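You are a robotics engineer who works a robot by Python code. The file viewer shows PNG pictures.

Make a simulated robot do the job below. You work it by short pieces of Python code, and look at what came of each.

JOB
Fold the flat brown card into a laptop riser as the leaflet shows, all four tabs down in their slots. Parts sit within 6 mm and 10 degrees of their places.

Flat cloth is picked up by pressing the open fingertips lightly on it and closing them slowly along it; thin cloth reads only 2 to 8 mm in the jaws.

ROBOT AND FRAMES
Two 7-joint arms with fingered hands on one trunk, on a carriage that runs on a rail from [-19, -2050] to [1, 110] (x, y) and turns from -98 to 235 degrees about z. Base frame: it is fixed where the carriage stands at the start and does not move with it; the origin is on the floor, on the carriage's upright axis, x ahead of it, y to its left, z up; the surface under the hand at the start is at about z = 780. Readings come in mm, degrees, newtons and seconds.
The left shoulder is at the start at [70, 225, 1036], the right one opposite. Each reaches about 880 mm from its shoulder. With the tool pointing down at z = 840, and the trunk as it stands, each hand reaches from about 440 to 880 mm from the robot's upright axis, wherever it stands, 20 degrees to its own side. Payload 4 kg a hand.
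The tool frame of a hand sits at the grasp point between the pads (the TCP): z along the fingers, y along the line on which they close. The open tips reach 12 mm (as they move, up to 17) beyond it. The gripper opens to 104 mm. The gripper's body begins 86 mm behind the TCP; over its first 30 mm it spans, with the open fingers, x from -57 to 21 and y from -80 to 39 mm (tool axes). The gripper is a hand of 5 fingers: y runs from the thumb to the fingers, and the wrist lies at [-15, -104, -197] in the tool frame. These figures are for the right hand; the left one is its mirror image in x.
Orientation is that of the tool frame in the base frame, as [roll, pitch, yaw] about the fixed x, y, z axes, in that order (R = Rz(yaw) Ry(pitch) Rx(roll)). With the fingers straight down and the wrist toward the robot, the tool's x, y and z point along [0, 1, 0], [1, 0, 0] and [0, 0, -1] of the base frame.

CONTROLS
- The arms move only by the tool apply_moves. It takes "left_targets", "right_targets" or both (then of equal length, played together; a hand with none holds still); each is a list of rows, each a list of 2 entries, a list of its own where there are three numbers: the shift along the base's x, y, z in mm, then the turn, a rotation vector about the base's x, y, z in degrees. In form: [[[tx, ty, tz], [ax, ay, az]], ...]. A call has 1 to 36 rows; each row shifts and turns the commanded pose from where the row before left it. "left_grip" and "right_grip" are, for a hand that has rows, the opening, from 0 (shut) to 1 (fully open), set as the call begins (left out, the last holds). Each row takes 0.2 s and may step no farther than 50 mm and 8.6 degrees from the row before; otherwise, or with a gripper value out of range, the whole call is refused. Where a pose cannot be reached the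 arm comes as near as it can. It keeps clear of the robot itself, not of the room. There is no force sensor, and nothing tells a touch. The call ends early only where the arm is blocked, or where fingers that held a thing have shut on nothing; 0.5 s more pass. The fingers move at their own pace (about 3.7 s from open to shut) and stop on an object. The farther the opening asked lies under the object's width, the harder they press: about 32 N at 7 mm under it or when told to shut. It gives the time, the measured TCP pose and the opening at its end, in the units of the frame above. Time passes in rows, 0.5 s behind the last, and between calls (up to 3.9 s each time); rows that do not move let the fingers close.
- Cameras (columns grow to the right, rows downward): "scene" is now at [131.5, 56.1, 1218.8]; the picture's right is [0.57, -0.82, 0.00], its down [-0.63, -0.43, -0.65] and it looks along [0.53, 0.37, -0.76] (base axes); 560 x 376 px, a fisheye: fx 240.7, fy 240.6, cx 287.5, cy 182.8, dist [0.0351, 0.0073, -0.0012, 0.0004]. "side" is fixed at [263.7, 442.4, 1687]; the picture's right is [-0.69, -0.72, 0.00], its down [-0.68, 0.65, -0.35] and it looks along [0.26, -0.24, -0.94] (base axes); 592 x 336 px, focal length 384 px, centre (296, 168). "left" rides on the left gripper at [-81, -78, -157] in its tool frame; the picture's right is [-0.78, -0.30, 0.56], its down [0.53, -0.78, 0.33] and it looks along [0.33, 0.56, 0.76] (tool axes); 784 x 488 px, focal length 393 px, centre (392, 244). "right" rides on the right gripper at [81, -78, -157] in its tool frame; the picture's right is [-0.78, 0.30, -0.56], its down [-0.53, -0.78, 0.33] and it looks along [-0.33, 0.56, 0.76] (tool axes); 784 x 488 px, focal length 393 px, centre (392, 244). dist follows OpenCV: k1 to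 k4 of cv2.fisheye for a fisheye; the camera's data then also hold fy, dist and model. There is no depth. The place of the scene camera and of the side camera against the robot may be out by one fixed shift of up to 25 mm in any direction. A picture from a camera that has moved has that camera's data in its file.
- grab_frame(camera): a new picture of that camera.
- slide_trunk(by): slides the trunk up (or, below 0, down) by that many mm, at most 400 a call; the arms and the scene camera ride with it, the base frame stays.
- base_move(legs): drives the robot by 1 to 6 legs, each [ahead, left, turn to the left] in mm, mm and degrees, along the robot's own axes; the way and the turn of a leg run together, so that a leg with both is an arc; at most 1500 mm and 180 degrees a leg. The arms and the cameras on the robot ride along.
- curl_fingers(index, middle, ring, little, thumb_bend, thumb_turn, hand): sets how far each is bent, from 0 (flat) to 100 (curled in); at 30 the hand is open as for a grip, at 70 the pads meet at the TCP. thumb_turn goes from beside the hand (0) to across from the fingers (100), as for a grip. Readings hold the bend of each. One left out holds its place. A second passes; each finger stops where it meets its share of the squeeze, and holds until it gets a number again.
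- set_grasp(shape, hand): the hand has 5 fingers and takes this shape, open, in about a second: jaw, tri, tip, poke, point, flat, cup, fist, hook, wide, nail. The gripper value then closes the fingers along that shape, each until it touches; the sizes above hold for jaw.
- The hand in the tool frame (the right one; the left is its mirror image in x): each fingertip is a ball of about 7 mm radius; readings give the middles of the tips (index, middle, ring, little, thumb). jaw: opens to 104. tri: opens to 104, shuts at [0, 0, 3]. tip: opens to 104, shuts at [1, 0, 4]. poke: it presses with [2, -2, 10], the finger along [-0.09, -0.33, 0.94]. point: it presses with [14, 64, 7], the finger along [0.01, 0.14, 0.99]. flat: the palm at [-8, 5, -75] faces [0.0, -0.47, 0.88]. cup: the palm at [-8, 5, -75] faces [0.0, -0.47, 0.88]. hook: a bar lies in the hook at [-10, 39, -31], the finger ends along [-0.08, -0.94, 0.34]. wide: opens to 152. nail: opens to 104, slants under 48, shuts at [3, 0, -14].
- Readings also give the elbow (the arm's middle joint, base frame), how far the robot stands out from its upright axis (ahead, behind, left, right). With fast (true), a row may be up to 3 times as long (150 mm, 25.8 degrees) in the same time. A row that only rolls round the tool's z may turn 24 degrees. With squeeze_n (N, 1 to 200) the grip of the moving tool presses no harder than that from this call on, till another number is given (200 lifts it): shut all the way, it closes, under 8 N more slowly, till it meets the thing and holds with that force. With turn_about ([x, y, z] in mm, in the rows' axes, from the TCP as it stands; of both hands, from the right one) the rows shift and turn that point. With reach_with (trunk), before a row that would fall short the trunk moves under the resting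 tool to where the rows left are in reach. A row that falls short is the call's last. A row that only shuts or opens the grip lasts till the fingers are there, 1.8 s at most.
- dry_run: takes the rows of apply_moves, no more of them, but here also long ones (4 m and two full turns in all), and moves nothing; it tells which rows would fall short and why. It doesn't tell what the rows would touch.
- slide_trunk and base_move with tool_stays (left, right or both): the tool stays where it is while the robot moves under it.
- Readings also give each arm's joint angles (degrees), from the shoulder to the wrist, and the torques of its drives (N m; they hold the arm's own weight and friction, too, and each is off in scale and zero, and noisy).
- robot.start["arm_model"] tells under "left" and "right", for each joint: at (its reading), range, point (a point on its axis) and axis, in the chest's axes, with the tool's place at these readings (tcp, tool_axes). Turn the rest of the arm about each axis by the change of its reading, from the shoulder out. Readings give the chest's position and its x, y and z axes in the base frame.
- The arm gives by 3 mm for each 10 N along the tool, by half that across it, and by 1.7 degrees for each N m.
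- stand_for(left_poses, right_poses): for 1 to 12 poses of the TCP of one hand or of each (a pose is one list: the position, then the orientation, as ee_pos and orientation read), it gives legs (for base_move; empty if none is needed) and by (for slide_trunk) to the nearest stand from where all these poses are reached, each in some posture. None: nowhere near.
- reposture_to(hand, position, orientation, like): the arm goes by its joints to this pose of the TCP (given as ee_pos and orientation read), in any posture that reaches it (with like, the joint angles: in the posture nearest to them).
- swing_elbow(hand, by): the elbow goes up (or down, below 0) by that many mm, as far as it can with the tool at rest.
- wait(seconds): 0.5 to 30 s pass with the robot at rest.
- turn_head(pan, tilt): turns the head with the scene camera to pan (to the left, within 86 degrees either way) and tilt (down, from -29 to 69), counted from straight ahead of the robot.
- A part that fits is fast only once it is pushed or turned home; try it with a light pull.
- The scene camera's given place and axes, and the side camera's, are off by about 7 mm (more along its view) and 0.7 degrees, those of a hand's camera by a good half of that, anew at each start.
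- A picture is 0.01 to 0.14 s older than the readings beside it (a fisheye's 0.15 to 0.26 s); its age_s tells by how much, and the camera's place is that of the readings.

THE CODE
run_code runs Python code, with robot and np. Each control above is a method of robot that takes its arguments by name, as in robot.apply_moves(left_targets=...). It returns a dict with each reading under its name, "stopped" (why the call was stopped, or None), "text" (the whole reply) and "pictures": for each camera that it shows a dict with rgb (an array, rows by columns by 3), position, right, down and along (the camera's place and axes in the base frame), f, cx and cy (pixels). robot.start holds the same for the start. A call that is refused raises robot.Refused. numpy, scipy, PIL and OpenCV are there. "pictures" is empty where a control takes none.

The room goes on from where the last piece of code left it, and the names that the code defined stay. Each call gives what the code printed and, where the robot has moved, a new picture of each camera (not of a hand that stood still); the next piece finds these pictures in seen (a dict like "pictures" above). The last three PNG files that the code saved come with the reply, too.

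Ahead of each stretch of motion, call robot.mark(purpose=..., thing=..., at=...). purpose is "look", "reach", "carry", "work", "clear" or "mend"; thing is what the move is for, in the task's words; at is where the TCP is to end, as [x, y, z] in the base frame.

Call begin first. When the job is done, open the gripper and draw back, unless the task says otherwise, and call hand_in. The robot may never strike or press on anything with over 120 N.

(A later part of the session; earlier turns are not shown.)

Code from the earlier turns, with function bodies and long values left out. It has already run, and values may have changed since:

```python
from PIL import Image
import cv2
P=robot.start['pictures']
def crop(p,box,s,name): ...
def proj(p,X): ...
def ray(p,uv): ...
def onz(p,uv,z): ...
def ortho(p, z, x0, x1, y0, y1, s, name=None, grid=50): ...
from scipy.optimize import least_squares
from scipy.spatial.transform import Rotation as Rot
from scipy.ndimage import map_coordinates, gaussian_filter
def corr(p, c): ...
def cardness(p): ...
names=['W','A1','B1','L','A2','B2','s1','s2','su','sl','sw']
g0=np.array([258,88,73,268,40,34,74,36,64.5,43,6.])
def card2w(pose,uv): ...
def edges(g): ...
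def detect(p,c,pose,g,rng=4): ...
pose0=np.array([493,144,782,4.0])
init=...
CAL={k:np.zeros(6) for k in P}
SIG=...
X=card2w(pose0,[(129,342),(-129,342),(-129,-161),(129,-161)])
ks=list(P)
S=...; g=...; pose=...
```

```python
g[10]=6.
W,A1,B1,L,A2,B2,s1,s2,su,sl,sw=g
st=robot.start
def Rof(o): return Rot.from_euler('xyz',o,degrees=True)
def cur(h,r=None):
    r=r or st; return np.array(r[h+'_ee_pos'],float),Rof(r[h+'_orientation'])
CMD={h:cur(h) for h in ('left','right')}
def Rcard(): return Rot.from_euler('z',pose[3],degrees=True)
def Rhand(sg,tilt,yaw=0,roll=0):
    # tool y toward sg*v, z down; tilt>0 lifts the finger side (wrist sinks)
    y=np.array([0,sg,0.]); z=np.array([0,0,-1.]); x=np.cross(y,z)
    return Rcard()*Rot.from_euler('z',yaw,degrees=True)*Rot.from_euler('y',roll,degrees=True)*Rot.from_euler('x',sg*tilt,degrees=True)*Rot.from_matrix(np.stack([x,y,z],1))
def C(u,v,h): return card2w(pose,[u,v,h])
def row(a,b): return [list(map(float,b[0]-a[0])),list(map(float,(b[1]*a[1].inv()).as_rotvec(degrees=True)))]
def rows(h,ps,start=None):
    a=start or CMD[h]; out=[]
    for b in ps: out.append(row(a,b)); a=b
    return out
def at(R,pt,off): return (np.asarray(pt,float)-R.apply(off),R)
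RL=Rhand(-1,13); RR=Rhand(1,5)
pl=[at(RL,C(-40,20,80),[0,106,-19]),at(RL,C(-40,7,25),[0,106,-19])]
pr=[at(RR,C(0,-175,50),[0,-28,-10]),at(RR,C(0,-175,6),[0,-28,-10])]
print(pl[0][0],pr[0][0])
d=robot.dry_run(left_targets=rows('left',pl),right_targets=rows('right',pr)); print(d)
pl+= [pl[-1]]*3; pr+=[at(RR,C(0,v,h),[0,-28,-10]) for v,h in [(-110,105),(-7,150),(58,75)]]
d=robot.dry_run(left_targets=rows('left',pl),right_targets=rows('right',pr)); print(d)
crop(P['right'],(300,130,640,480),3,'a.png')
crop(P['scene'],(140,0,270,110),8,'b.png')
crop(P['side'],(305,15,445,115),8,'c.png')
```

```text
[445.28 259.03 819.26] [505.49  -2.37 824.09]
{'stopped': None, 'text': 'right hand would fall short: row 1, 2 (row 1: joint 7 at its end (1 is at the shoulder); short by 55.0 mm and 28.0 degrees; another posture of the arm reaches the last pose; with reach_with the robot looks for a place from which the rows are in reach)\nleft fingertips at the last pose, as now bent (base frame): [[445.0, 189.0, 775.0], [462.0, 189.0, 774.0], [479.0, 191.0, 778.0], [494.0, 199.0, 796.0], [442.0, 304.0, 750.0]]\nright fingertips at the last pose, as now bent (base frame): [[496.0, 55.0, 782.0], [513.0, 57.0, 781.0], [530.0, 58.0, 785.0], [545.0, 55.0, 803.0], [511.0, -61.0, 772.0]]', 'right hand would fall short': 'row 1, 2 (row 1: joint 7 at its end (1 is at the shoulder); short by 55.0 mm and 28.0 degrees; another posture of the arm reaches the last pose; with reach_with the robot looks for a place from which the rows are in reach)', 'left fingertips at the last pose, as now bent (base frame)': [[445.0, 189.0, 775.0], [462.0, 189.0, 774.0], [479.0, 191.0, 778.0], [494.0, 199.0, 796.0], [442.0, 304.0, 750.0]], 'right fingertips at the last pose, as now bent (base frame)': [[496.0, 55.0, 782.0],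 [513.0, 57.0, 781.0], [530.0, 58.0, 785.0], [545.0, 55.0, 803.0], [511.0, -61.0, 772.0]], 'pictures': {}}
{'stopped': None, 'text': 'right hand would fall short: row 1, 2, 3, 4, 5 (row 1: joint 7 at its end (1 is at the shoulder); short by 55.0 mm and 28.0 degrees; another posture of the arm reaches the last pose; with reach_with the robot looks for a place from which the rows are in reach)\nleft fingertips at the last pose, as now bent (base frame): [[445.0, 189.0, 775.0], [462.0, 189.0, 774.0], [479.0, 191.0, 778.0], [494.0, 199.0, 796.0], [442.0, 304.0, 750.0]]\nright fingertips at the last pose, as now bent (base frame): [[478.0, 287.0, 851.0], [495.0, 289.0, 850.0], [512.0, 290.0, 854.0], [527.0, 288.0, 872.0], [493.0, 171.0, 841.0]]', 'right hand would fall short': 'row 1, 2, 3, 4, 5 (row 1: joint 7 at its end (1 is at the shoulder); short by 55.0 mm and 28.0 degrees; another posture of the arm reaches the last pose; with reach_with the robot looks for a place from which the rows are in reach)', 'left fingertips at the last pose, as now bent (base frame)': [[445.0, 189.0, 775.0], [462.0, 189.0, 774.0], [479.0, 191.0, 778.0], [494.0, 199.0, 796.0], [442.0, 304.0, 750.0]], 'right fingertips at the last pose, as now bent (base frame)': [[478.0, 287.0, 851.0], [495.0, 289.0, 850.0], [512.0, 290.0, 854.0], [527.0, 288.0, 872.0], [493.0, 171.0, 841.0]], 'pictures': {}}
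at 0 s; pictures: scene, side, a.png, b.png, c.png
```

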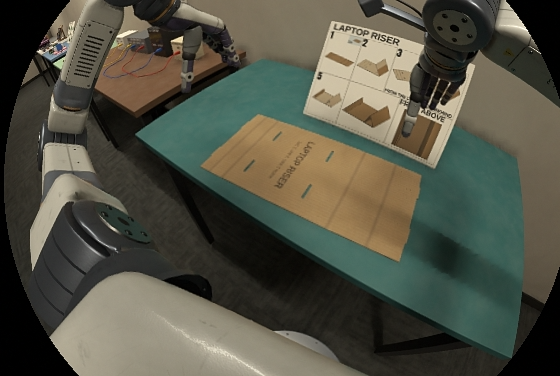

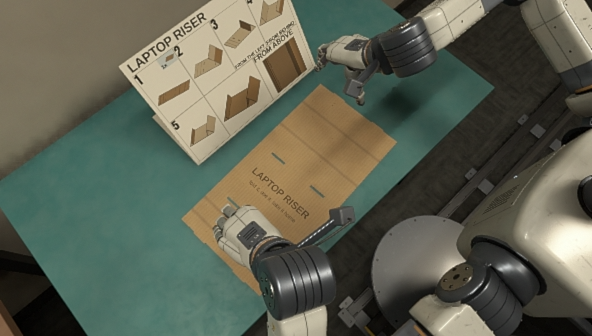

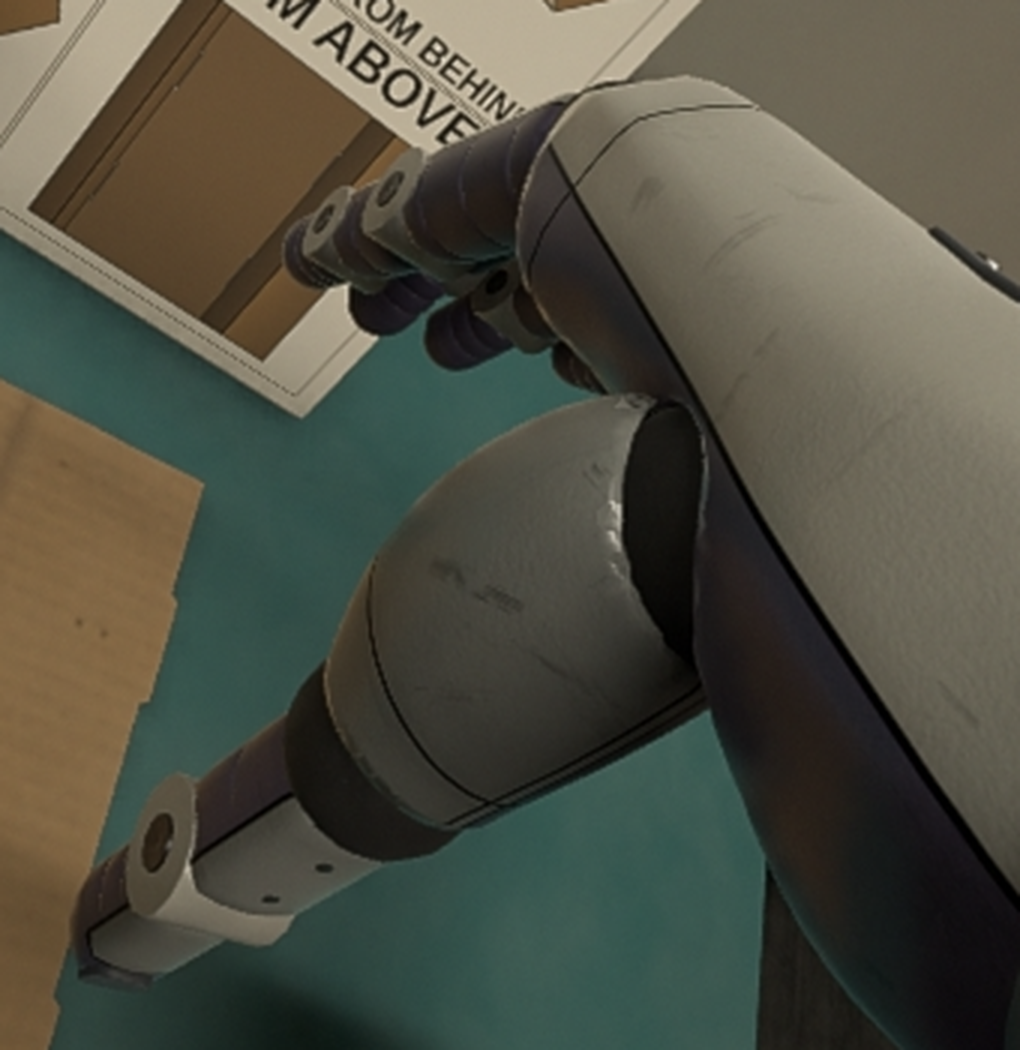

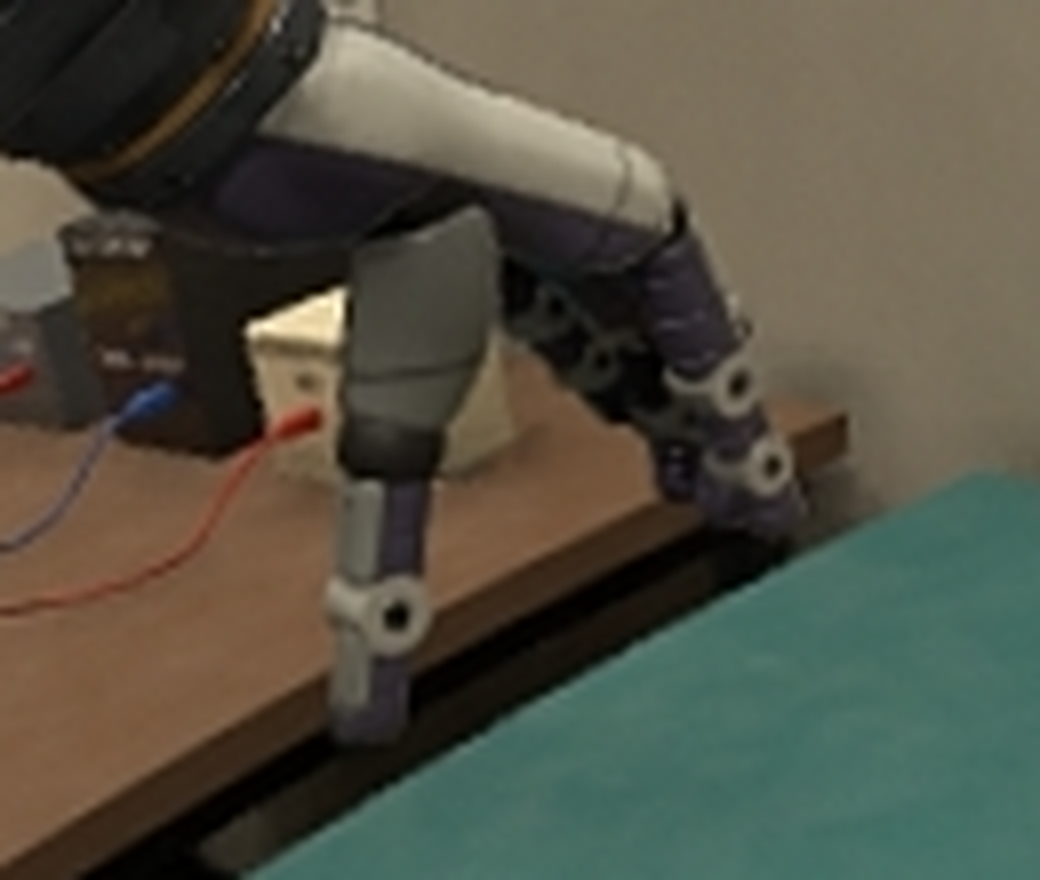

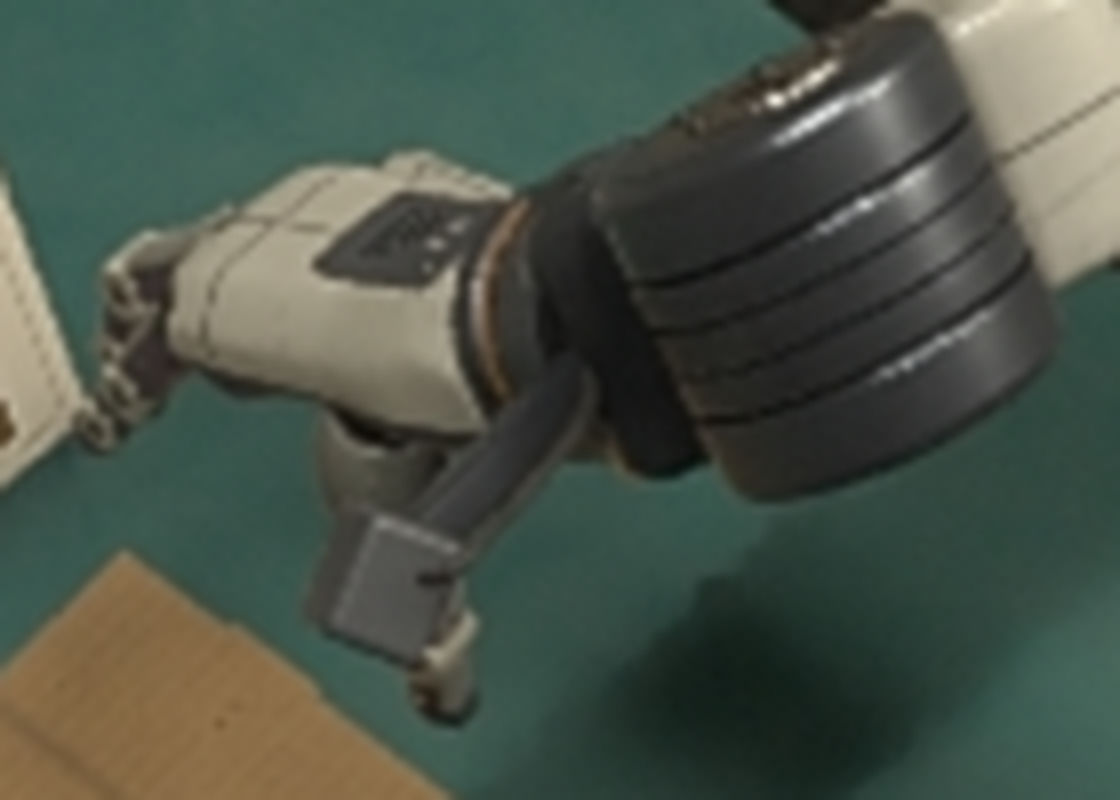

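```python
AM=robot.start['arm_model']
def chest(r=None):
    r=r or st; return np.array(r['chest position'],float),np.array(r['chest axes'],float).T
def rotm(ax,a):
    K=np.array([[0,-ax[2],ax[1]],[ax[2],0,-ax[0]],[-ax[1],ax[0],0]]); return np.eye(3)+np.sin(a)*K+(1-np.cos(a))*K@K
for h in AM:
    AM[h]['ax']=np.array(AM[h]['axis'])/np.linalg.norm(AM[h]['axis'],axis=1)[:,None]; AM[h]['pt']=np.array(AM[h]['point'])
def fk(h,q,ch=None):
    m=AM[h]; t,R=ch or chest(); t=t.copy(); pts=[]; axs=[]
    for i in range(7):
        p=m['pt'][i]; Ri=rotm(m['ax'][i],np.radians(q[i]-m['at'][i]))
        pts.append(R@p+t); axs.append(R@m['ax'][i]); t=t+R@(p-Ri@p); R=R@Ri
    return R@np.array(m['tcp'])+t,R@np.array(m['tool_axes']).T,np.array(pts),np.array(axs)
def ik(h,ps,q0,ch=None,ez=None,w=.02):
    lo,hi=np.array(AM[h]['range']).T; Rm=ps[1].as_matrix()
    def f(q):
        p,R,pts,_=fk(h,q,ch)
        return np.r_[p-ps[0],(R-Rm).ravel()*200,(q-q0)*w,[] if ez is None else [(pts[3][2]-ez)*.1]]
    s=least_squares(f,np.clip(q0,lo+.1,hi-.1),bounds=(lo,hi)); return s.x,np.linalg.norm(s.fun[:12]),fk(h,s.x,ch)[2][3]
qR=np.array(st['right_joint angles']); qL=np.array(st['left_joint angles'])
for dy,dz in [(0,0),(100,0),(100,100)]:
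  ch=(chest()[0]+[0,dy,dz],np.eye(3)); print('base',dy,dz)
  for ez in (1150,1050,950,880):
    print(' now ',ez,*ik('right',(CMD['right'][0]+[0,dy,dz],CMD['right'][1]),qR,ch,ez))
    for p in (pr[1],pr[3],pr[4]):
        print('   R',ez,*ik('right',p,np.array([40,50,-20,100,-90,80,-130.]),ch,ez))
  print(' L',*ik('left',pl[1],qL,ch))
```

```text
base 0 0
 now  1150 [ 109.07    9.3   -83.58   96.59 -107.25   95.25  -94.5 ] 0.0002926196010491938 [ 389.85 -261.06 1150.04]
   R 1150 [ 119.14   13.45 -147.     95.09 -164.    -29.37 -102.18] 3.640212300975014 [ 369.6 -294.3 1184.9]
   R 1150 [ 101.87   11.45  -92.16   99.29  -89.41   45.35 -172.  ] 77.79080298614483 [ 400.56 -273.68 1105.89]
   R 1150 [ 102.56    0.22 -105.54   90.71  -89.32   31.02 -172.  ] 66.52324670774358 [ 403.53 -207.81 1106.  ]
 now  1050 [  90.75    3.81  -63.18   96.59 -126.63  113.22 -103.87] 0.005576736598756845 [ 410.71 -230.53 1050.71]
   R 1050 [ 118.98   13.47 -147.     94.92 -164.    -29.5  -102.26] 3.8310136397576353 [ 369.99 -294.41 1184.06]
   R 1050 [ 100.03   11.47  -90.1    99.19  -90.64   47.35 -172.  ] 77.79351888053034 [ 402.46 -273.75 1095.97]
   R 1050 [ 100.91    0.6  -103.74   90.61  -90.77   32.87 -172.  ] 66.52763563826494 [ 405.36 -209.91 1096.99]
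 now  950 [  88.41    2.8   -60.72   96.71 -129.61  115.   -105.7 ] 1.5069117388635815 [ 411.   -224.91 1037.59]
   R 950 [ 118.82   13.49 -147.     94.75 -164.    -29.63 -102.34] 4.2162943561271335 [ 370.37 -294.51 1183.22]
   R 950 [  98.22   11.42  -88.07   99.12  -91.86   49.31 -172.  ] 77.90992694235639 [ 404.08 -273.51 1086.14]
   R 950 [  99.24    0.94 -101.91   90.54  -92.24   34.72 -172.  ] 66.65688457436828 [ 406.95 -211.78 1087.83]
 now  880 [  88.05    2.79  -60.45   96.8  -129.99  115.   -105.95] 2.6946580439851755 [ 411.   -224.86 1035.53]
   R 880 [ 118.71   13.5  -147.     94.63 -164.    -29.72 -102.39] 4.57664199973678 [ 370.65 -294.58 1182.63]
   R 880 [  96.98   11.36  -86.69   99.09  -92.7    50.65 -172.  ] 78.05583557629781 [ 405.04 -273.17 1079.41]
   R 880 [  98.07    1.15 -100.63   90.52  -93.28   36.01 -172.  ] 66.82235651826679 [ 407.9  -212.94 1081.38]
 L [ 16.95  40.57  -1.51 106.27  92.62 -95.53 -57.84] 0.011660246868716247 [164.94 444.98 795.71]
base 100 0
 now  1150 [ 109.07    9.3   -83.58   96.59 -107.25   95.25  -94.5 ] 0.0002926195996521854 [ 389.85 -161.06 1150.04]
   R 1150 [ 119.9    31.75 -147.    118.14 -109.05    0.47 -172.  ] 97.63928852984336 [ 334.34 -295.4  1169.78]
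   R 1150 [ 104.06   25.71  -94.35  111.77  -89.57   44.99 -172.  ] 91.22130835543987 [ 376.33 -255.28 1112.31]
   R 1150 [ 108.5    13.35 -112.65  104.76  -89.82   25.22 -172.  ] 69.80677613540641 [ 390.6  -186.33 1136.33]
 now  1050 [  90.75    3.81  -63.18   96.59 -126.63  113.22 -103.87] 0.005576728657567163 [ 410.71 -130.53 1050.71]
   R 1050 [ 119.75   31.86 -147.    118.08 -109.23    0.37 -172.  ] 97.64544154082549 [ 334.38 -296.   1168.91]
   R 1050 [ 101.44   25.75  -91.27  111.58  -90.59   47.8  -172.  ] 91.23129925034897 [ 379.15 -255.47 1099.3 ]
   R 1050 [ 106.36   14.09 -110.19  104.64  -91.15   27.77 -172.  ] 69.86071693590056 [ 393.17 -190.31 1124.81]
 now  950 [  88.41    2.8   -60.72   96.71 -129.61  115.   -105.7 ] 1.5069116144543482 [ 411.   -124.91 1037.59]
   R 950 [ 119.6    31.98 -147.    118.02 -109.41    0.27 -172.  ] 97.66030896230798 [ 334.43 -296.59 1168.05]
   R 950 [  98.89   25.68  -88.26  111.43  -91.61   50.52 -172.  ] 91.36260751851052 [ 381.61 -255.05 1086.56]
   R 950 [ 104.15   14.74 -107.67  104.55  -92.5    30.33 -172.  ] 70.06547534056061 [ 395.43 -193.84 1112.96]
 now  880 [  88.05    2.79  -60.45   96.8  -129.99  115.   -105.95] 2.694658128641175 [ 411.   -124.86 1035.53]
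   R 880 [ 119.5    32.06 -147.    117.98 -109.54    0.2  -172.  ] 97.67585505099002 [ 334.46 -297.   1167.45]
   R 880 [  97.17   25.56  -86.23  111.34  -92.31   52.35 -172.  ] 91.52182267760172 [ 383.11 -254.44 1077.91]
   R 880 [ 102.59   15.14 -105.89  104.51  -93.46   32.12 -172.  ] 70.29958157425827 [ 396.81 -196.01 1104.55]
 L [ 21.95  34.76 -14.27 112.65  84.8  -88.36 -46.6 ] 0.010342999402639495 [193.87 514.   782.79]
base 100 100
 now  1150 [  90.75    3.81  -63.18   96.59 -126.63  113.22 -103.87] 0.005576732149753997 [ 410.71 -130.53 1150.71]
   R 1150 [ 103.     28.18 -147.     92.36 -164.    -27.18 -122.81] 35.680213051840106 [ 371.19 -276.72 1189.56]
   R 1150 [ 116.4    16.78 -128.54  111.05  -91.54   10.39 -172.  ] 74.30445552228024 [ 371.56 -208.97 1272.88]
   R 1150 [ 108.06    4.39 -131.32   99.45  -91.27    5.37 -172.  ] 55.43955748565005 [ 397.89 -136.83 1230.22]
 now  1050 [  88.41    2.8   -60.72   96.71 -129.61  115.   -105.7 ] 1.5069115844030398 [ 411.   -124.91 1137.59]
   R 1050 [ 102.88   28.16 -147.     92.2  -164.    -27.33 -122.85] 35.69504291307643 [ 371.32 -276.66 1188.96]
   R 1050 [ 114.26   18.2  -125.82  110.97  -92.73   13.38 -172.  ] 74.56686642968215 [ 374.3  -216.54 1261.41]
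   R 1050 [ 106.41    5.66 -129.23   99.39  -92.76    7.69 -172.  ] 55.64870504729988 [ 400.01 -143.88 1221.21]
 now  950 [  87.9     2.78  -60.33   96.84 -130.15  115.   -106.06] 3.2069136706413213 [ 410.99 -124.83 1134.64]
   R 950 [ 102.77   28.15 -147.     92.04 -164.    -27.48 -122.9 ] 35.72654321584732 [ 371.46 -276.58 1188.36]
   R 950 [ 111.94   19.56 -122.91  110.92  -93.97   16.49 -172.  ] 74.99408498133623 [ 376.84 -223.79 1249.03]
   R 950 [ 104.65    6.92 -127.     99.36  -94.33   10.12 -172.  ] 56.03030976386656 [ 401.87 -150.88 1211.49]
 now  880 [  87.53    2.76  -60.06   96.94 -130.54  115.   -106.32] 4.409863203733059 [ 410.97 -124.76 1132.54]
   R 880 [ 102.69   28.14 -147.     91.92 -164.    -27.58 -122.92] 35.7585326551194 [ 371.56 -276.53 1187.94]
   R 880 [ 110.24   20.46 -120.79  110.9   -94.86   18.7  -172.  ] 75.39386151121111 [ 378.45 -228.53 1239.97]
   R 880 [ 103.35    7.78 -125.38   99.36  -95.45   11.86 -172.  ] 56.40639406841625 [ 403.   -155.67 1204.33]
 L [ 13.82  32.95 -17.29 104.38  80.28 -80.49 -60.02] 0.012752412571703483 [157.84 504.14 861.59]
at 0 s; pictures: none, as the robot has not moved
```

```python
def cp(k,pics=None): return corr((pics or P)[k],CAL[k])
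def tri(obs):
    A=np.zeros((3,3)); b=np.zeros(3)
    for p,uv in obs:
        d=ray(p,uv); M=np.eye(3)-np.outer(d,d); A+=M; b+=M@p['position']
    X=np.linalg.solve(A,b); return X,[np.linalg.norm(proj(p,X)-uv).round(1) for p,uv in obs]
print('leaflet top left',tri([(cp('side'),(118.7,66.5)),(cp('scene'),(331.3,21))]))
print('leaflet top right',tri([(cp('right'),(602.5,57)),(cp('scene'),(475,65))]))
print('bottom',onz(cp('right'),(400,269),780),onz(cp('right'),(18,27),780))
tgt=at(RR,C(0,-185,110),[0,-28,-10]); print(tgt[0])
for ez in (1200,1150,1050,950):
    for p in (pr[1],pr[3],pr[4],tgt):
        q,e,el=ik('right',p,np.array([60,40,-40,100,80,-70,-30.]),None,ez); print('   R',ez,q,round(e,1),el)
    for t in np.linspace(0,1,7): print('        ',fk('right',qR+(q-qR)*t)[0])
for ez in (1050,950,880): print(' L',*ik('left',pl[1],qL,None,ez))
```

```text
leaflet top left (array([ 825.61,  386.02, 1043.91]), [np.float64(0.4), np.float64(0.3)])
leaflet top right (array([ 832.54,  -32.91, 1044.05]), [np.float64(0.6), np.float64(0.2)])
bottom [686.53 -37.45 780.  ] [678.04 385.56 780.  ]
[506.26 -12.34 884.09]
   R 1200 [ 112.09   21.81 -134.05   95.    164.    -29.74  -77.12] 0.7 [ 373.05 -338.78 1145.13]
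   R 1200 [ 119.41    3.29 -117.65   81.11  156.21  -38.88  -48.26] 0.0 [ 371.57 -227.58 1196.37]
   R 1200 [ 113.97   -9.46 -124.12   73.01  164.    -31.65  -53.91] 0.5 [ 378.96 -153.55 1162.18]
   R 1200 [ 122.8    25.54 -130.39   96.19  162.77  -39.72  -68.83] 0.0 [ 340.8  -358.6  1196.15]
         [516.68  69.54 998.89]
         [386.22 126.89 972.65]
         [ 350.73  189.26 1060.25]
         [ 467.71  208.62 1125.57]
         [ 611.65  140.25 1064.43]
         [622.12  34.43 933.83]
         [506.24 -12.33 884.11]
   R 1150 [ 111.94   21.87 -133.95   94.89  164.    -29.83  -77.21] 0.1 [ 373.22 -339.09 1144.34]
   R 1150 [ 109.81    6.94 -104.17   81.1   134.19  -45.1   -34.96] 0.0 [ 391.81 -247.61 1147.87]
   R 1150 [ 110.62   -7.48 -119.22   72.9   152.97  -33.2   -47.05] 0.0 [ 387.25 -164.2  1146.08]
   R 1150 [ 113.18   31.1  -116.09   96.18  143.13  -44.63  -54.61] 0.0 [ 350.02 -386.01 1147.43]
         [516.68  69.54 998.89]
         [397.67 132.47 980.68]
         [ 366.49  189.72 1073.66]
         [ 477.42  198.38 1146.49]
         [ 616.29  133.24 1090.27]
         [629.18  39.61 951.96]
         [506.25 -12.34 884.11]
   R 1050 [  93.15   31.68 -106.18   94.87  123.01  -42.39  -49.09] 0.0 [ 369.66 -387.98 1048.14]
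   R 1050 [ 91.36   7.45 -78.99  81.1  105.11 -62.04 -23.07] 0.0 [ 409.91 -250.36 1049.13]
   R 1050 [ 92.11  -2.1  -93.05  72.89 110.27 -48.65 -26.42] 0.0 [ 409.27 -193.33 1048.69]
   R 1050 [ 92.06  34.76 -87.03  96.17 117.1  -59.37 -39.  ] 0.0 [ 360.87 -403.21 1048.75]
         [516.68  69.54 998.89]
         [406.45 150.21 998.24]
         [ 385.27  199.42 1111.54]
         [ 501.17  183.99 1192.54]
         [ 636.5   114.9  1127.35]
         [641.72  40.09 971.18]
         [506.25 -12.34 884.1 ]
   R 950 [ 71.97  32.21 -77.13  94.87 100.67 -60.07 -40.06] 0.0 [ 355.2  -390.45  949.22]
   R 950 [ 73.12  -0.74 -52.94  81.1   80.79 -83.16 -21.94] 0.0 [ 399.02 -205.32  950.09]
   R 950 [ 73.62  -5.33 -67.24  72.88  82.68 -68.38 -23.82] 0.0 [ 395.73 -175.76  949.68]
   R 950 [ 71.35  29.19 -58.15  96.17  98.15 -77.95 -32.7 ] 0.0 [ 362.85 -376.72  949.68]
         [516.68  69.54 998.89]
         [ 402.74  174.5  1018.46]
         [ 389.52  213.72 1160.16]
         [ 521.26  170.45 1244.85]
         [ 659.45   94.52 1157.15]
         [651.79  37.35 980.85]
         [506.25 -12.34 884.1 ]
 L [  96.89   72.68 -116.6   106.29  139.79  -48.47  -81.17] 0.0423739993525046 [ 188.94  543.56 1042.5 ]
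 L [ 40.54  70.11 -48.45 106.28 118.77 -62.87 -67.03] 0.02784077713021284 [164.81 538.9  947.2 ]
 L [ 22.96  59.36 -21.88 106.27 107.13 -75.55 -61.31] 0.01686358637725969 [157.6  512.98 878.98]
at 0 s; pictures: none, as the robot has not moved
```

```python
def show(r,hs=('left','right')):
    global st
    st=r
    print('t',r['clock'],'stopped',r['stopped'],'chest z',r['chest position'][2])
    for h in hs:
        p,R=cur(h,r)
        print(h,p,'err',p-CMD[h][0],'rot err',(R*CMD[h][1].inv()).as_rotvec(degrees=True),'gap',r[h+'_finger_gap'],'bend',r[h+'_bend'])
        print('   tips',r[h+'_fingertips']); print('   tips card',w2card(p+R.apply(r[h+'_fingertips'])).round(1).tolist())
        print('   q',r[h+'_joint angles'],'tau',r[h+'_joint torques'],'elbow',r[h+'_elbow'])
    LOG.append({k:v for k,v in r.items() if k!='pictures'})
LOG=[]
def w2card(X): return Rcard().inv().apply(np.asarray(X,float)-pose[:3])
tgt=at(RR,C(20,-185,110),[0,-28,-10])
robot.mark(purpose='reach',thing="edge of the card's tall end",at=list(tgt[0]))
r=robot.reposture_to(hand='right',position=list(map(float,tgt[0])),orientation=list(map(float,tgt[1].as_euler('xyz',degrees=True))),like=[92,35,-87,96,117,-59,-39])
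CMD['right']=tgt; show(r,['right'])
r=robot.set_grasp(shape='nail',hand='right')
r=robot.set_grasp(shape='flat',hand='left'); show(r)
```

```text
t 6.0 stopped None chest z 1034.1
right [525.4 -10.  883.7] err [-0.8   0.81 -0.39] rot err [ 0.21 -0.08  0.1 ] gap 103.8 bend [30.0, 30.0, 30.0, 30.0, 30.0, 97.0]
   tips [[5.9, 56.7, 3.7], [-11.8, 59.4, 4.3], [-27.6, 58.7, -0.4], [-42.2, 57.6, -18.7], [-0.7, -58.4, 2.5]]
   tips card [[13.3, -98.6, 103.5], [31.0, -95.8, 103.2], [46.8, -96.9, 107.9], [61.3, -99.6, 126.0], [20.1, -213.3, 94.3]]
   q [89.9, 32.7, -83.6, 91.3, 116.2, -62.6, -40.9] tau [25.6, -1.45, 6.57, 0.97, 0.43, 0.91, -0.1] elbow [366.1, -391.7, 1033.5]
t 7.8 stopped None chest z 1034.1
left [ 383.3  405.4 1029.1] err [0.  0.  0.1] rot err [0. 0. 0.] gap 0.0 bend [4.0, 4.0, 6.0, 6.0, 34.0, 19.0]
   tips [[-10.6, 90.9, -18.3], [10.9, 100.8, -13.9], [31.9, 90.8, -16.4], [53.4, 71.2, -31.1], [-46.5, 51.9, -45.3]]
   tips card [[-0.8, 252.0, 265.8], [10.8, 272.7, 261.4], [2.4, 294.4, 263.8], [-15.4, 317.4, 278.5], [-42.5, 219.4, 292.9]]
   q [20.9, 81.3, 27.0, 124.0, 88.9, -103.5, 30.6] tau [6.67, 11.46, 4.28, -1.69, -0.48, 0.72, 0.09] elbow [100.2, 561.0, 1001.0]
right [525.6 -10.  883.6] err [-0.6   0.81 -0.49] rot err [ 0.21 -0.08  0.1 ] gap 103.9 bend [30.0, 93.0, 95.0, 96.0, 30.0, 97.0]
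   tips [[0.7, 57.3, 2.6], [-9.3, -3.2, -47.1], [-24.8, -7.7, -55.3], [-36.4, -8.2, -60.8], [0.2, -59.3, 1.8]]
   tips card [[18.7, -98.1, 104.6], [28.7, -162.8, 148.6], [44.2, -168.0, 156.4], [55.8, -169.0, 161.9], [19.4, -214.3, 94.8]]
   q [89.9, 32.7, -83.6, 91.3, 116.2, -62.6, -40.9] tau [25.88, -2.12, 6.5, 0.73, 0.52, 0.74, -0.09] elbow [366.1, -391.7, 1033.5]
at 8 s; pictures: scene, right, left, side
```

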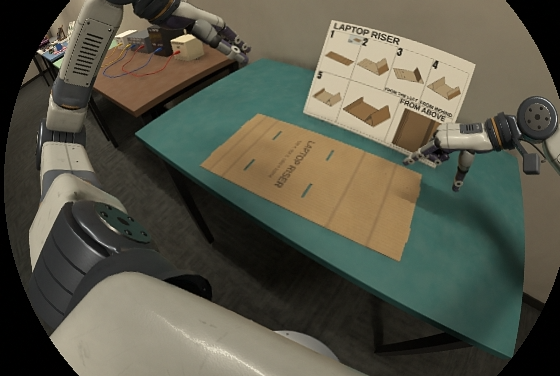

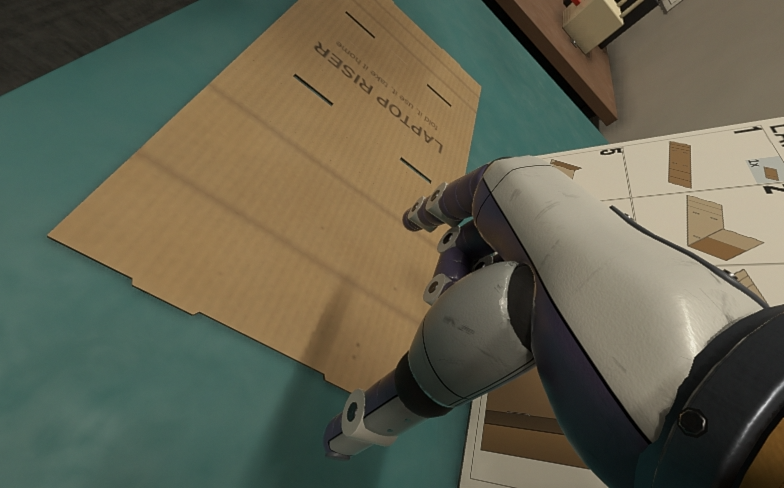

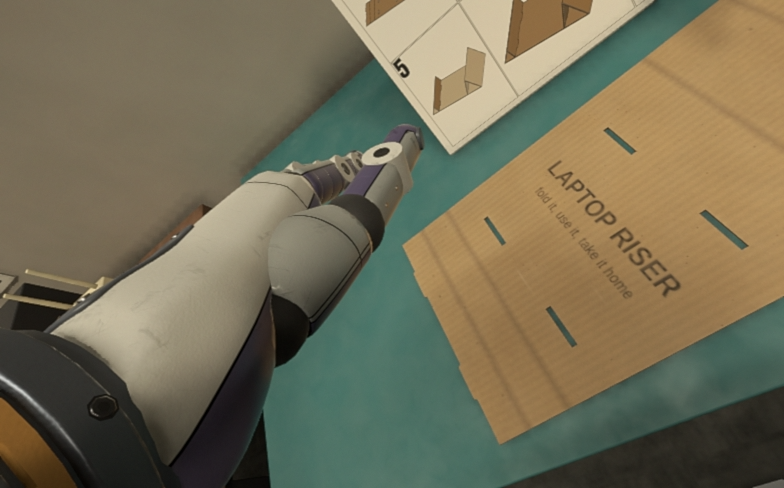

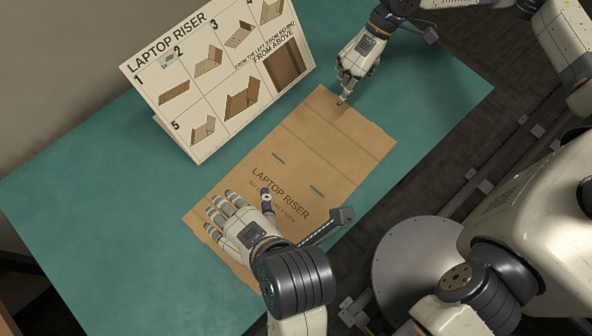

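```python
P1=dict(seen)
VIEWS=[(k,P[k]) for k in P]+[('right',P1['right']),('scene',P1['scene'])]
def ba(VIEWS,zp=(782,4)):
    global pose,g
    for it in range(3):
        D=[detect(p,CAL[k],pose,g,5 if it==0 else 2.5) for k,p in VIEWS]
        def res(x):
            E=edges(np.r_[x[4:14],6]); r=[[(x[2]-zp[0])/zp[1]]]
            for (k,p),d in zip(VIEWS,D):
                j=ks.index(k); c=x[14+6*j:20+6*j]; a=proj(corr(p,c),card2w(x[:4],E[:,:2]))
                r.append([(a[i]-m)@n/(s*(2 if E[i,4]==1 else 1)) for i,m,n,s in d])
            for j,k in enumerate(ks): r.append(x[14+6*j:20+6*j]/SIG[k])
            return np.concatenate(r)
        S=least_squares(res,np.r_[pose,g[:10],np.concatenate([CAL[k] for k in ks])],loss='soft_l1',f_scale=2)
        pose=S.x[:4]; g=np.r_[S.x[4:14],6]
        for j,k in enumerate(ks): CAL[k]=S.x[14+6*j:20+6*j]
        print([len(d) for d in D],np.sqrt(np.mean(S.fun**2)))
    print(pose,g,CAL); print(np.sqrt(np.diag(np.linalg.inv(S.jac.T@S.jac)))[:14])
ba(VIEWS)
W,A1,B1,L,A2,B2,s1,s2,su,sl,sw=g
crop(P1['right'],(30,200,230,340),6,'a.png')
crop(P1['right'],(300,360,420,470),8,'b.png')
crop(P1['left'],(320,110,440,220),8,'c.png')
```

```text
[142, 53, 104, 108, 76, 140] 0.5408887991214745
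[141, 51, 104, 108, 98, 142] 0.4144147102621676
[141, 52, 104, 108, 98, 142] 0.41086478933654647
[490.11 142.63 781.98   4.32] [260.96  87.93  74.13 271.04  41.54  34.09  77.15  35.91  65.16  43.78   6.  ] {'scene': array([-9.3 , 10.6 ,  8.89, -0.59, -0.1 ,  0.1 ]), 'right': array([-1.42,  5.1 , -3.6 , -0.08,  0.4 ,  0.43]), 'left': array([-1.67,  1.39, -4.53,  0.01, -0.41, -0.2 ]), 'side': array([ 5.06,  8.86,  0.06, -0.09,  0.04, -0.17])}
[0.5  0.52 2.18 0.18 0.88 0.32 0.3  0.93 0.31 0.26 0.3  0.29 0.24 0.28]
at 8 s; pictures: a.png, b.png, c.png
```

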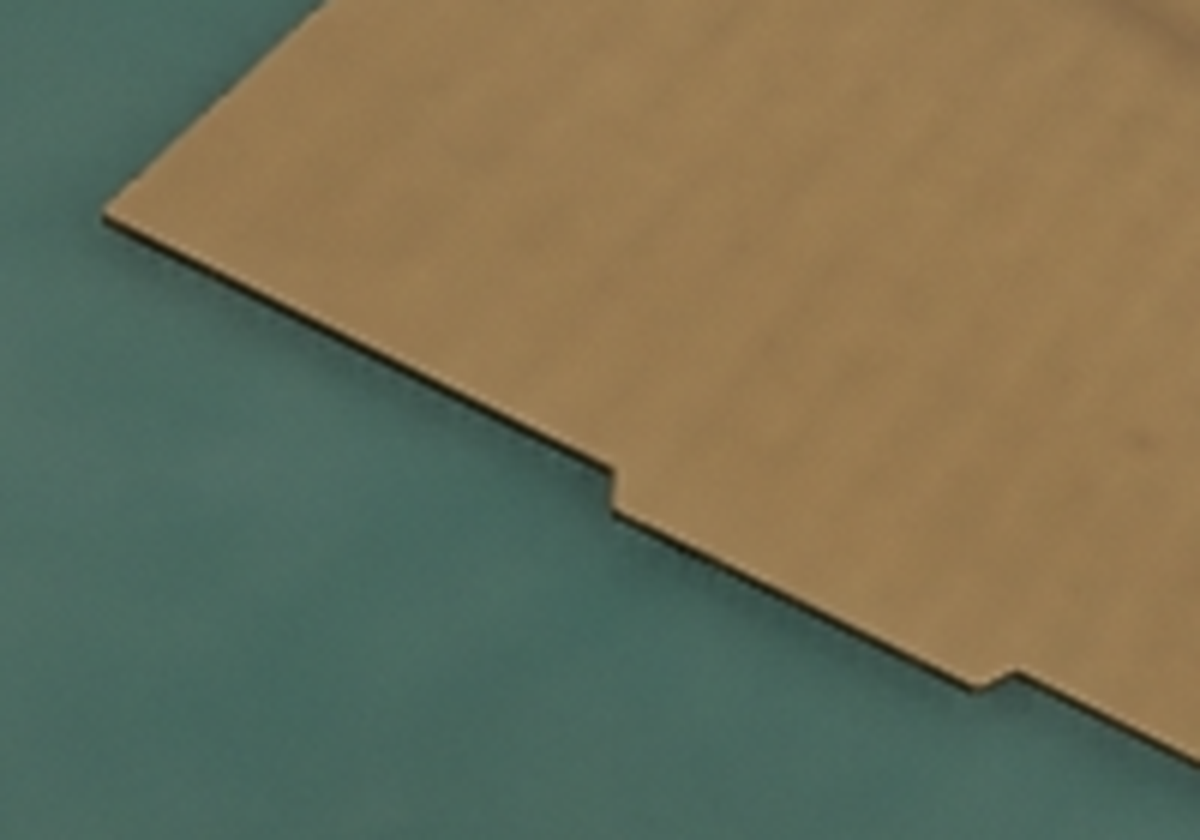

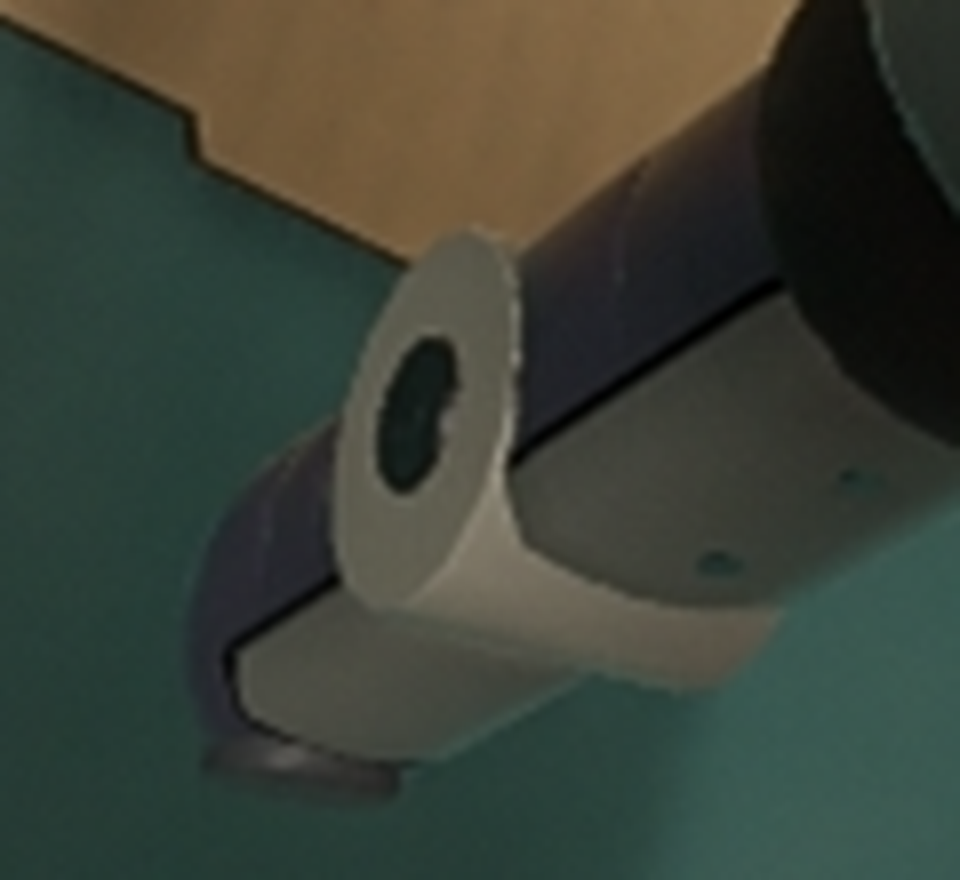

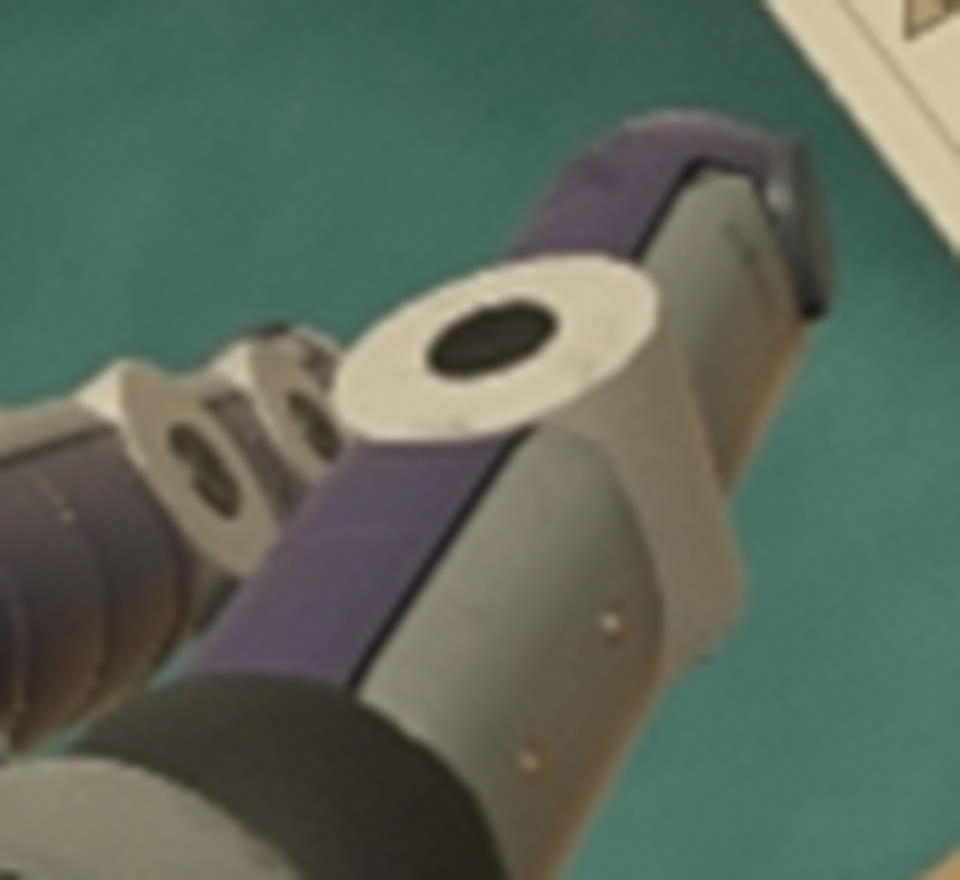

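```python
def interp(a,b,t): return (a[0]+(b[0]-a[0])*t, Rot.from_rotvec((b[1]*a[1].inv()).as_rotvec()*t)*a[1])
def seg(a,b,mm=40,deg=7.5,n=None):
    n=n or max(1,int(np.ceil(max(np.linalg.norm(b[0]-a[0])/mm,np.degrees((b[1]*a[1].inv()).magnitude())/deg))))
    return [interp(a,b,(i+1)/n) for i in range(n)]
def go(left=None,right=None,dry=False,**kw):
    ps={h:p for h,p in (('left',left),('right',right)) if p}
    n=max(len(p) for p in ps.values()); a={h+'_targets':rows(h,list(p)+[p[-1]]*(n-len(p))) for h,p in ps.items()}
    d=robot.dry_run(**a)
    if 'would fall short' in d['text'] or dry:
        print(n,'rows; DRY:',d['text']); return None
    r=robot.apply_moves(**a,**kw)
    for h,p in ps.items(): CMD[h]=p[-1]
    if r['stopped']: print(r['text'])
    show(r,list(ps)); return r
def tips(h): return np.array(st[h+'_fingertips'],float)
RL=Rhand(-1,26); RR=Rhand(1,5)
robot.mark(purpose='reach',thing="card's base (left) and tall end's edge (right)",at=list(at(RL,C(-45,8,62),[11,101,-14])[0]))
r=robot.curl_fingers(index=29,ring=30,hand='left'); show(r,['left'])
T=RL.apply(tips('left')); print(T-T[1])
hm=T[1,2]-T[[0,2],2].min()+7
pl=at(RL,C(-45,8,hm+20),tips('left')[1])
prr=at(RR,C(20,-180,35),[0,-29,-12])
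lp=seg(CMD['left'],pl)
go(lp,seg(CMD['right'],prr,n=len(lp)),right_grip=44/104)
```

```text
t 8.8 stopped None chest z 1034.1
left [ 383.3  405.4 1029. ] err [0. 0. 0.] rot err [0. 0. 0.] gap 43.4 bend [28.0, 0.0, 30.0, 5.0, 33.0, 5.0]
   tips [[-7.1, 63.0, 0.0], [11.1, 106.0, -20.2], [28.1, 59.9, -0.5], [54.5, 71.6, -30.8], [-40.9, 55.6, -45.9]]
   tips card [[-24.4, 258.1, 247.0], [19.8, 273.0, 267.2], [-24.8, 293.5, 247.5], [-11.1, 318.9, 277.7], [-34.4, 225.1, 293.0]]
   q [20.9, 81.2, 27.0, 124.0, 88.9, -103.5, 30.6] tau [6.6, 11.92, 3.97, -1.76, -0.35, 0.75, 0.03] elbow [100.2, 561.0, 1001.0]
[[-20.39  28.34 -37.01]
 [  0.     0.     0.  ]
 [ 14.48  33.99 -37.92]
 [ 40.6   38.74  -5.55]
 [-56.12  52.48   1.01]]
t 11.7 stopped None chest z 1036.3
left [427.2 234.4 781.1] err [ 0.14  1.85 -1.17] rot err [-0.18 -0.31  0.08] gap 44.3 bend [29.0, 0.0, 30.0, 4.0, 33.0, 6.0]
   tips [[-5.6, 61.5, 1.4], [11.1, 106.0, -20.2], [28.1, 59.9, -0.5], [53.7, 72.9, -31.8], [-40.9, 55.6, -45.9]]
   tips card [[-61.5, 40.4, 25.0], [-44.9, 10.1, 64.1], [-27.8, 42.8, 26.2], [-2.4, 45.0, 60.1], [-97.0, 66.6, 64.6]]
   q [10.6, 36.6, 7.0, 106.9, 101.4, -94.6, -60.9] tau [9.32, 8.1, 3.44, 4.69, 0.96, 0.66, 0.15] elbow [143.6, 431.0, 773.7]
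right [522.   -5.9 808.3] err [ 0.63 -0.4   0.74] rot err [ 0.21 -0.08  0.18] gap 44.4 bend [62.0, 93.0, 95.0, 96.0, 40.0, 100.0]
   tips [[0.8, 28.7, -13.7], [-9.5, -3.5, -46.7], [-25.1, -7.0, -56.2], [-37.3, -8.7, -61.8], [0.8, -30.0, -14.8]]
   tips card [[19.7, -123.2, 42.6], [30.0, -158.2, 72.5], [45.6, -162.5, 81.7], [57.8, -164.7, 87.1], [19.9, -181.7, 38.3]]
   q [81.9, 32.5, -85.8, 91.8, 110.8, -56.7, -43.7] tau [25.06, -2.07, 6.96, 1.78, 0.43, 0.78, -0.11] elbow [365.2, -392.5, 995.5]
at 12 s; pictures: scene, right, left, side
```

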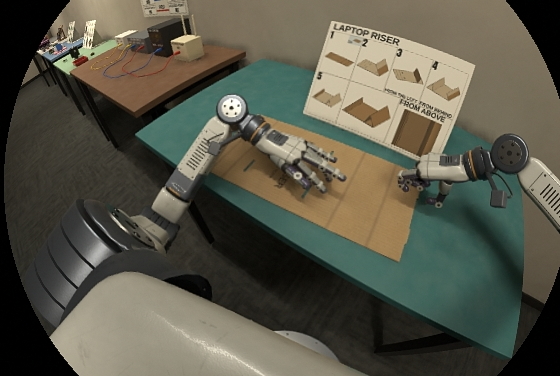

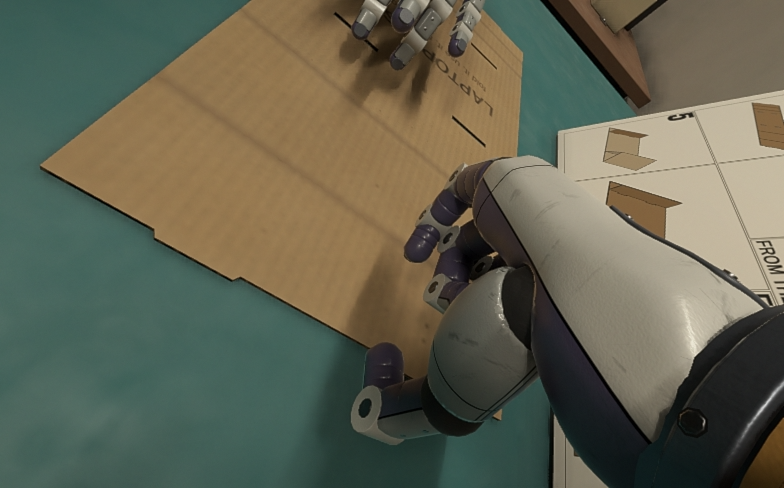

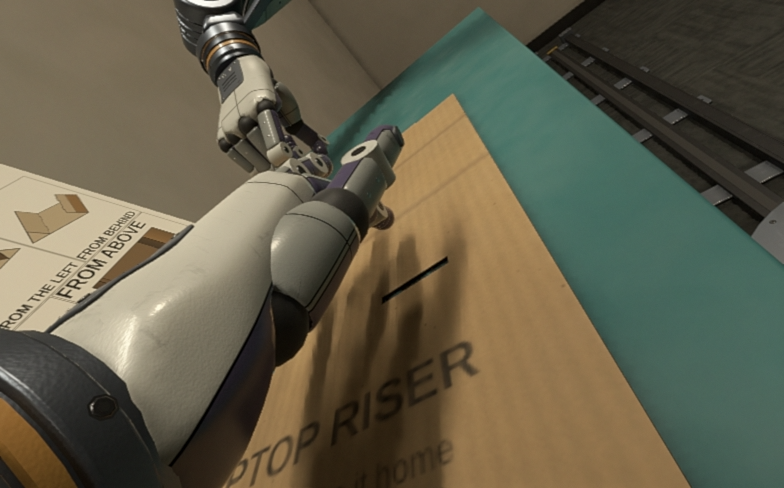

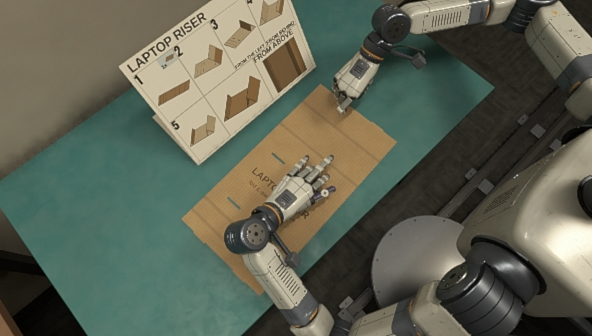

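```python
P2=dict(seen)
VIEWS+= [('right',P2['right']),('left',P2['left'])]
ba(VIEWS)
W,A1,B1,L,A2,B2,s1,s2,su,sl,sw=g
def profile(f):
    # side profile (v,h) of the card for fold angles f=(a1,b1,a2,b2) in degrees
    a1,b1,a2,b2=np.radians(f)
    p1=np.array([-A1*np.cos(a1),A1*np.sin(a1)]); p0=p1+B1*np.array([-np.cos(a1+b1),np.sin(a1+b1)])
    p4=np.array([L+A2*np.cos(a2),A2*np.sin(a2)]); p5=p4+B2*np.array([np.cos(a2+b2),np.sin(a2+b2)])
    return np.array([p0,p1,[0,0],[L,0],p4,p5])
def overlay(k,p,f=(0,0,0,0),name='a.png',s=2,box=None,tipsOn=True):
    q=corr(p,CAL[k]); im=cv2.resize(p['rgb'],None,fx=s,fy=s,interpolation=cv2.INTER_CUBIC); pf=profile(f)
    def ln(a,b,col):
        X=card2w(pose,np.linspace(a,b,20)); X=X[(X-q['position'])@q['along']>20]
        if len(X)>1: cv2.polylines(im,[np.round(proj(q,X)*s*16).astype(np.int32)],False,col,1,cv2.LINE_AA,4)
    for v,h in pf: ln((-W/2,v,h),(W/2,v,h),(255,255,0))
    for u in (-W/2,W/2):
        for i in range(5): ln((u,*pf[i]),(u,*pf[i+1]),(255,255,0))
    for v in (s1,L-s2):
        for u in (su,-su):
            for d in (-3,3): ln((u-sl/2,v+d,0),(u+sl/2,v+d,0),(255,0,0))
    if tipsOn:
      for h in ('left','right'):
        pp,R=cur(h)
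        for X in pp+R.apply(tips(h)):
            z=(X-q['position'])@q['along']
            if z>20: cv2.circle(im,tuple(np.round(proj(q,X)*s).astype(int)),int(7*q['f']/z*s),(0,255,255),1,cv2.LINE_AA)
    if box: im=im[int(box[1]*s):int(box[3]*s),int(box[0]*s):int(box[2]*s)]
    Image.fromarray(im).save(name)
overlay('right',P2['right'],name='a.png'); overlay('left',P2['left'],name='b.png')
r=robot.swing_elbow(hand='left',by=110); show(r,['left'])
```

```text
[142, 53, 104, 107, 98, 141, 64, 34] 0.5992041737469197
[142, 49, 104, 109, 98, 142, 64, 35] 0.5986133460508808
[142, 49, 104, 108, 98, 142, 63, 35] 0.5501074131788105
[490.39 143.12 780.57   4.26] [261.05  87.98  74.13 271.11  41.57  34.17  77.03  35.96  65.16  43.92   6.  ] {'scene': array([-9.7 , 11.18, 10.22, -0.57, -0.08,  0.14]), 'right': array([-2.71,  5.81, -1.47, -0.05,  0.43,  0.54]), 'left': array([-0.9 ,  1.3 , -3.53, -0.04, -0.5 , -0.17]), 'side': array([ 4.86,  8.96,  0.71, -0.11,  0.02, -0.11])}
[0.22 0.15 1.63 0.09 0.16 0.16 0.13 0.3  0.28 0.23 0.19 0.27 0.12 0.23]
t 13.0 stopped None chest z 1036.7
left [427.5 234.  781.2] err [ 0.44  1.45 -1.07] rot err [-0.18 -0.31  0.28] gap 44.3 bend [29.0, 0.0, 30.0, 3.0, 33.0, 6.0]
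   tips [[-5.6, 61.5, 1.4], [11.1, 106.0, -20.2], [28.1, 59.9, -0.5], [54.2, 72.5, -33.2], [-40.9, 55.6, -45.9]]
   tips card [[-61.4, 39.5, 26.5], [-44.7, 9.2, 65.6], [-27.7, 41.9, 27.7], [-1.8, 45.2, 62.7], [-97.0, 65.4, 66.1]]
   q [13.9, 62.1, -16.6, 107.0, 121.6, -69.3, -70.6] tau [9.22, 9.63, 5.74, 2.67, 1.13, 0.34, 0.01] elbow [127.0, 520.4, 880.5]
at 13 s; pictures: scene, side, a.png, b.png
```

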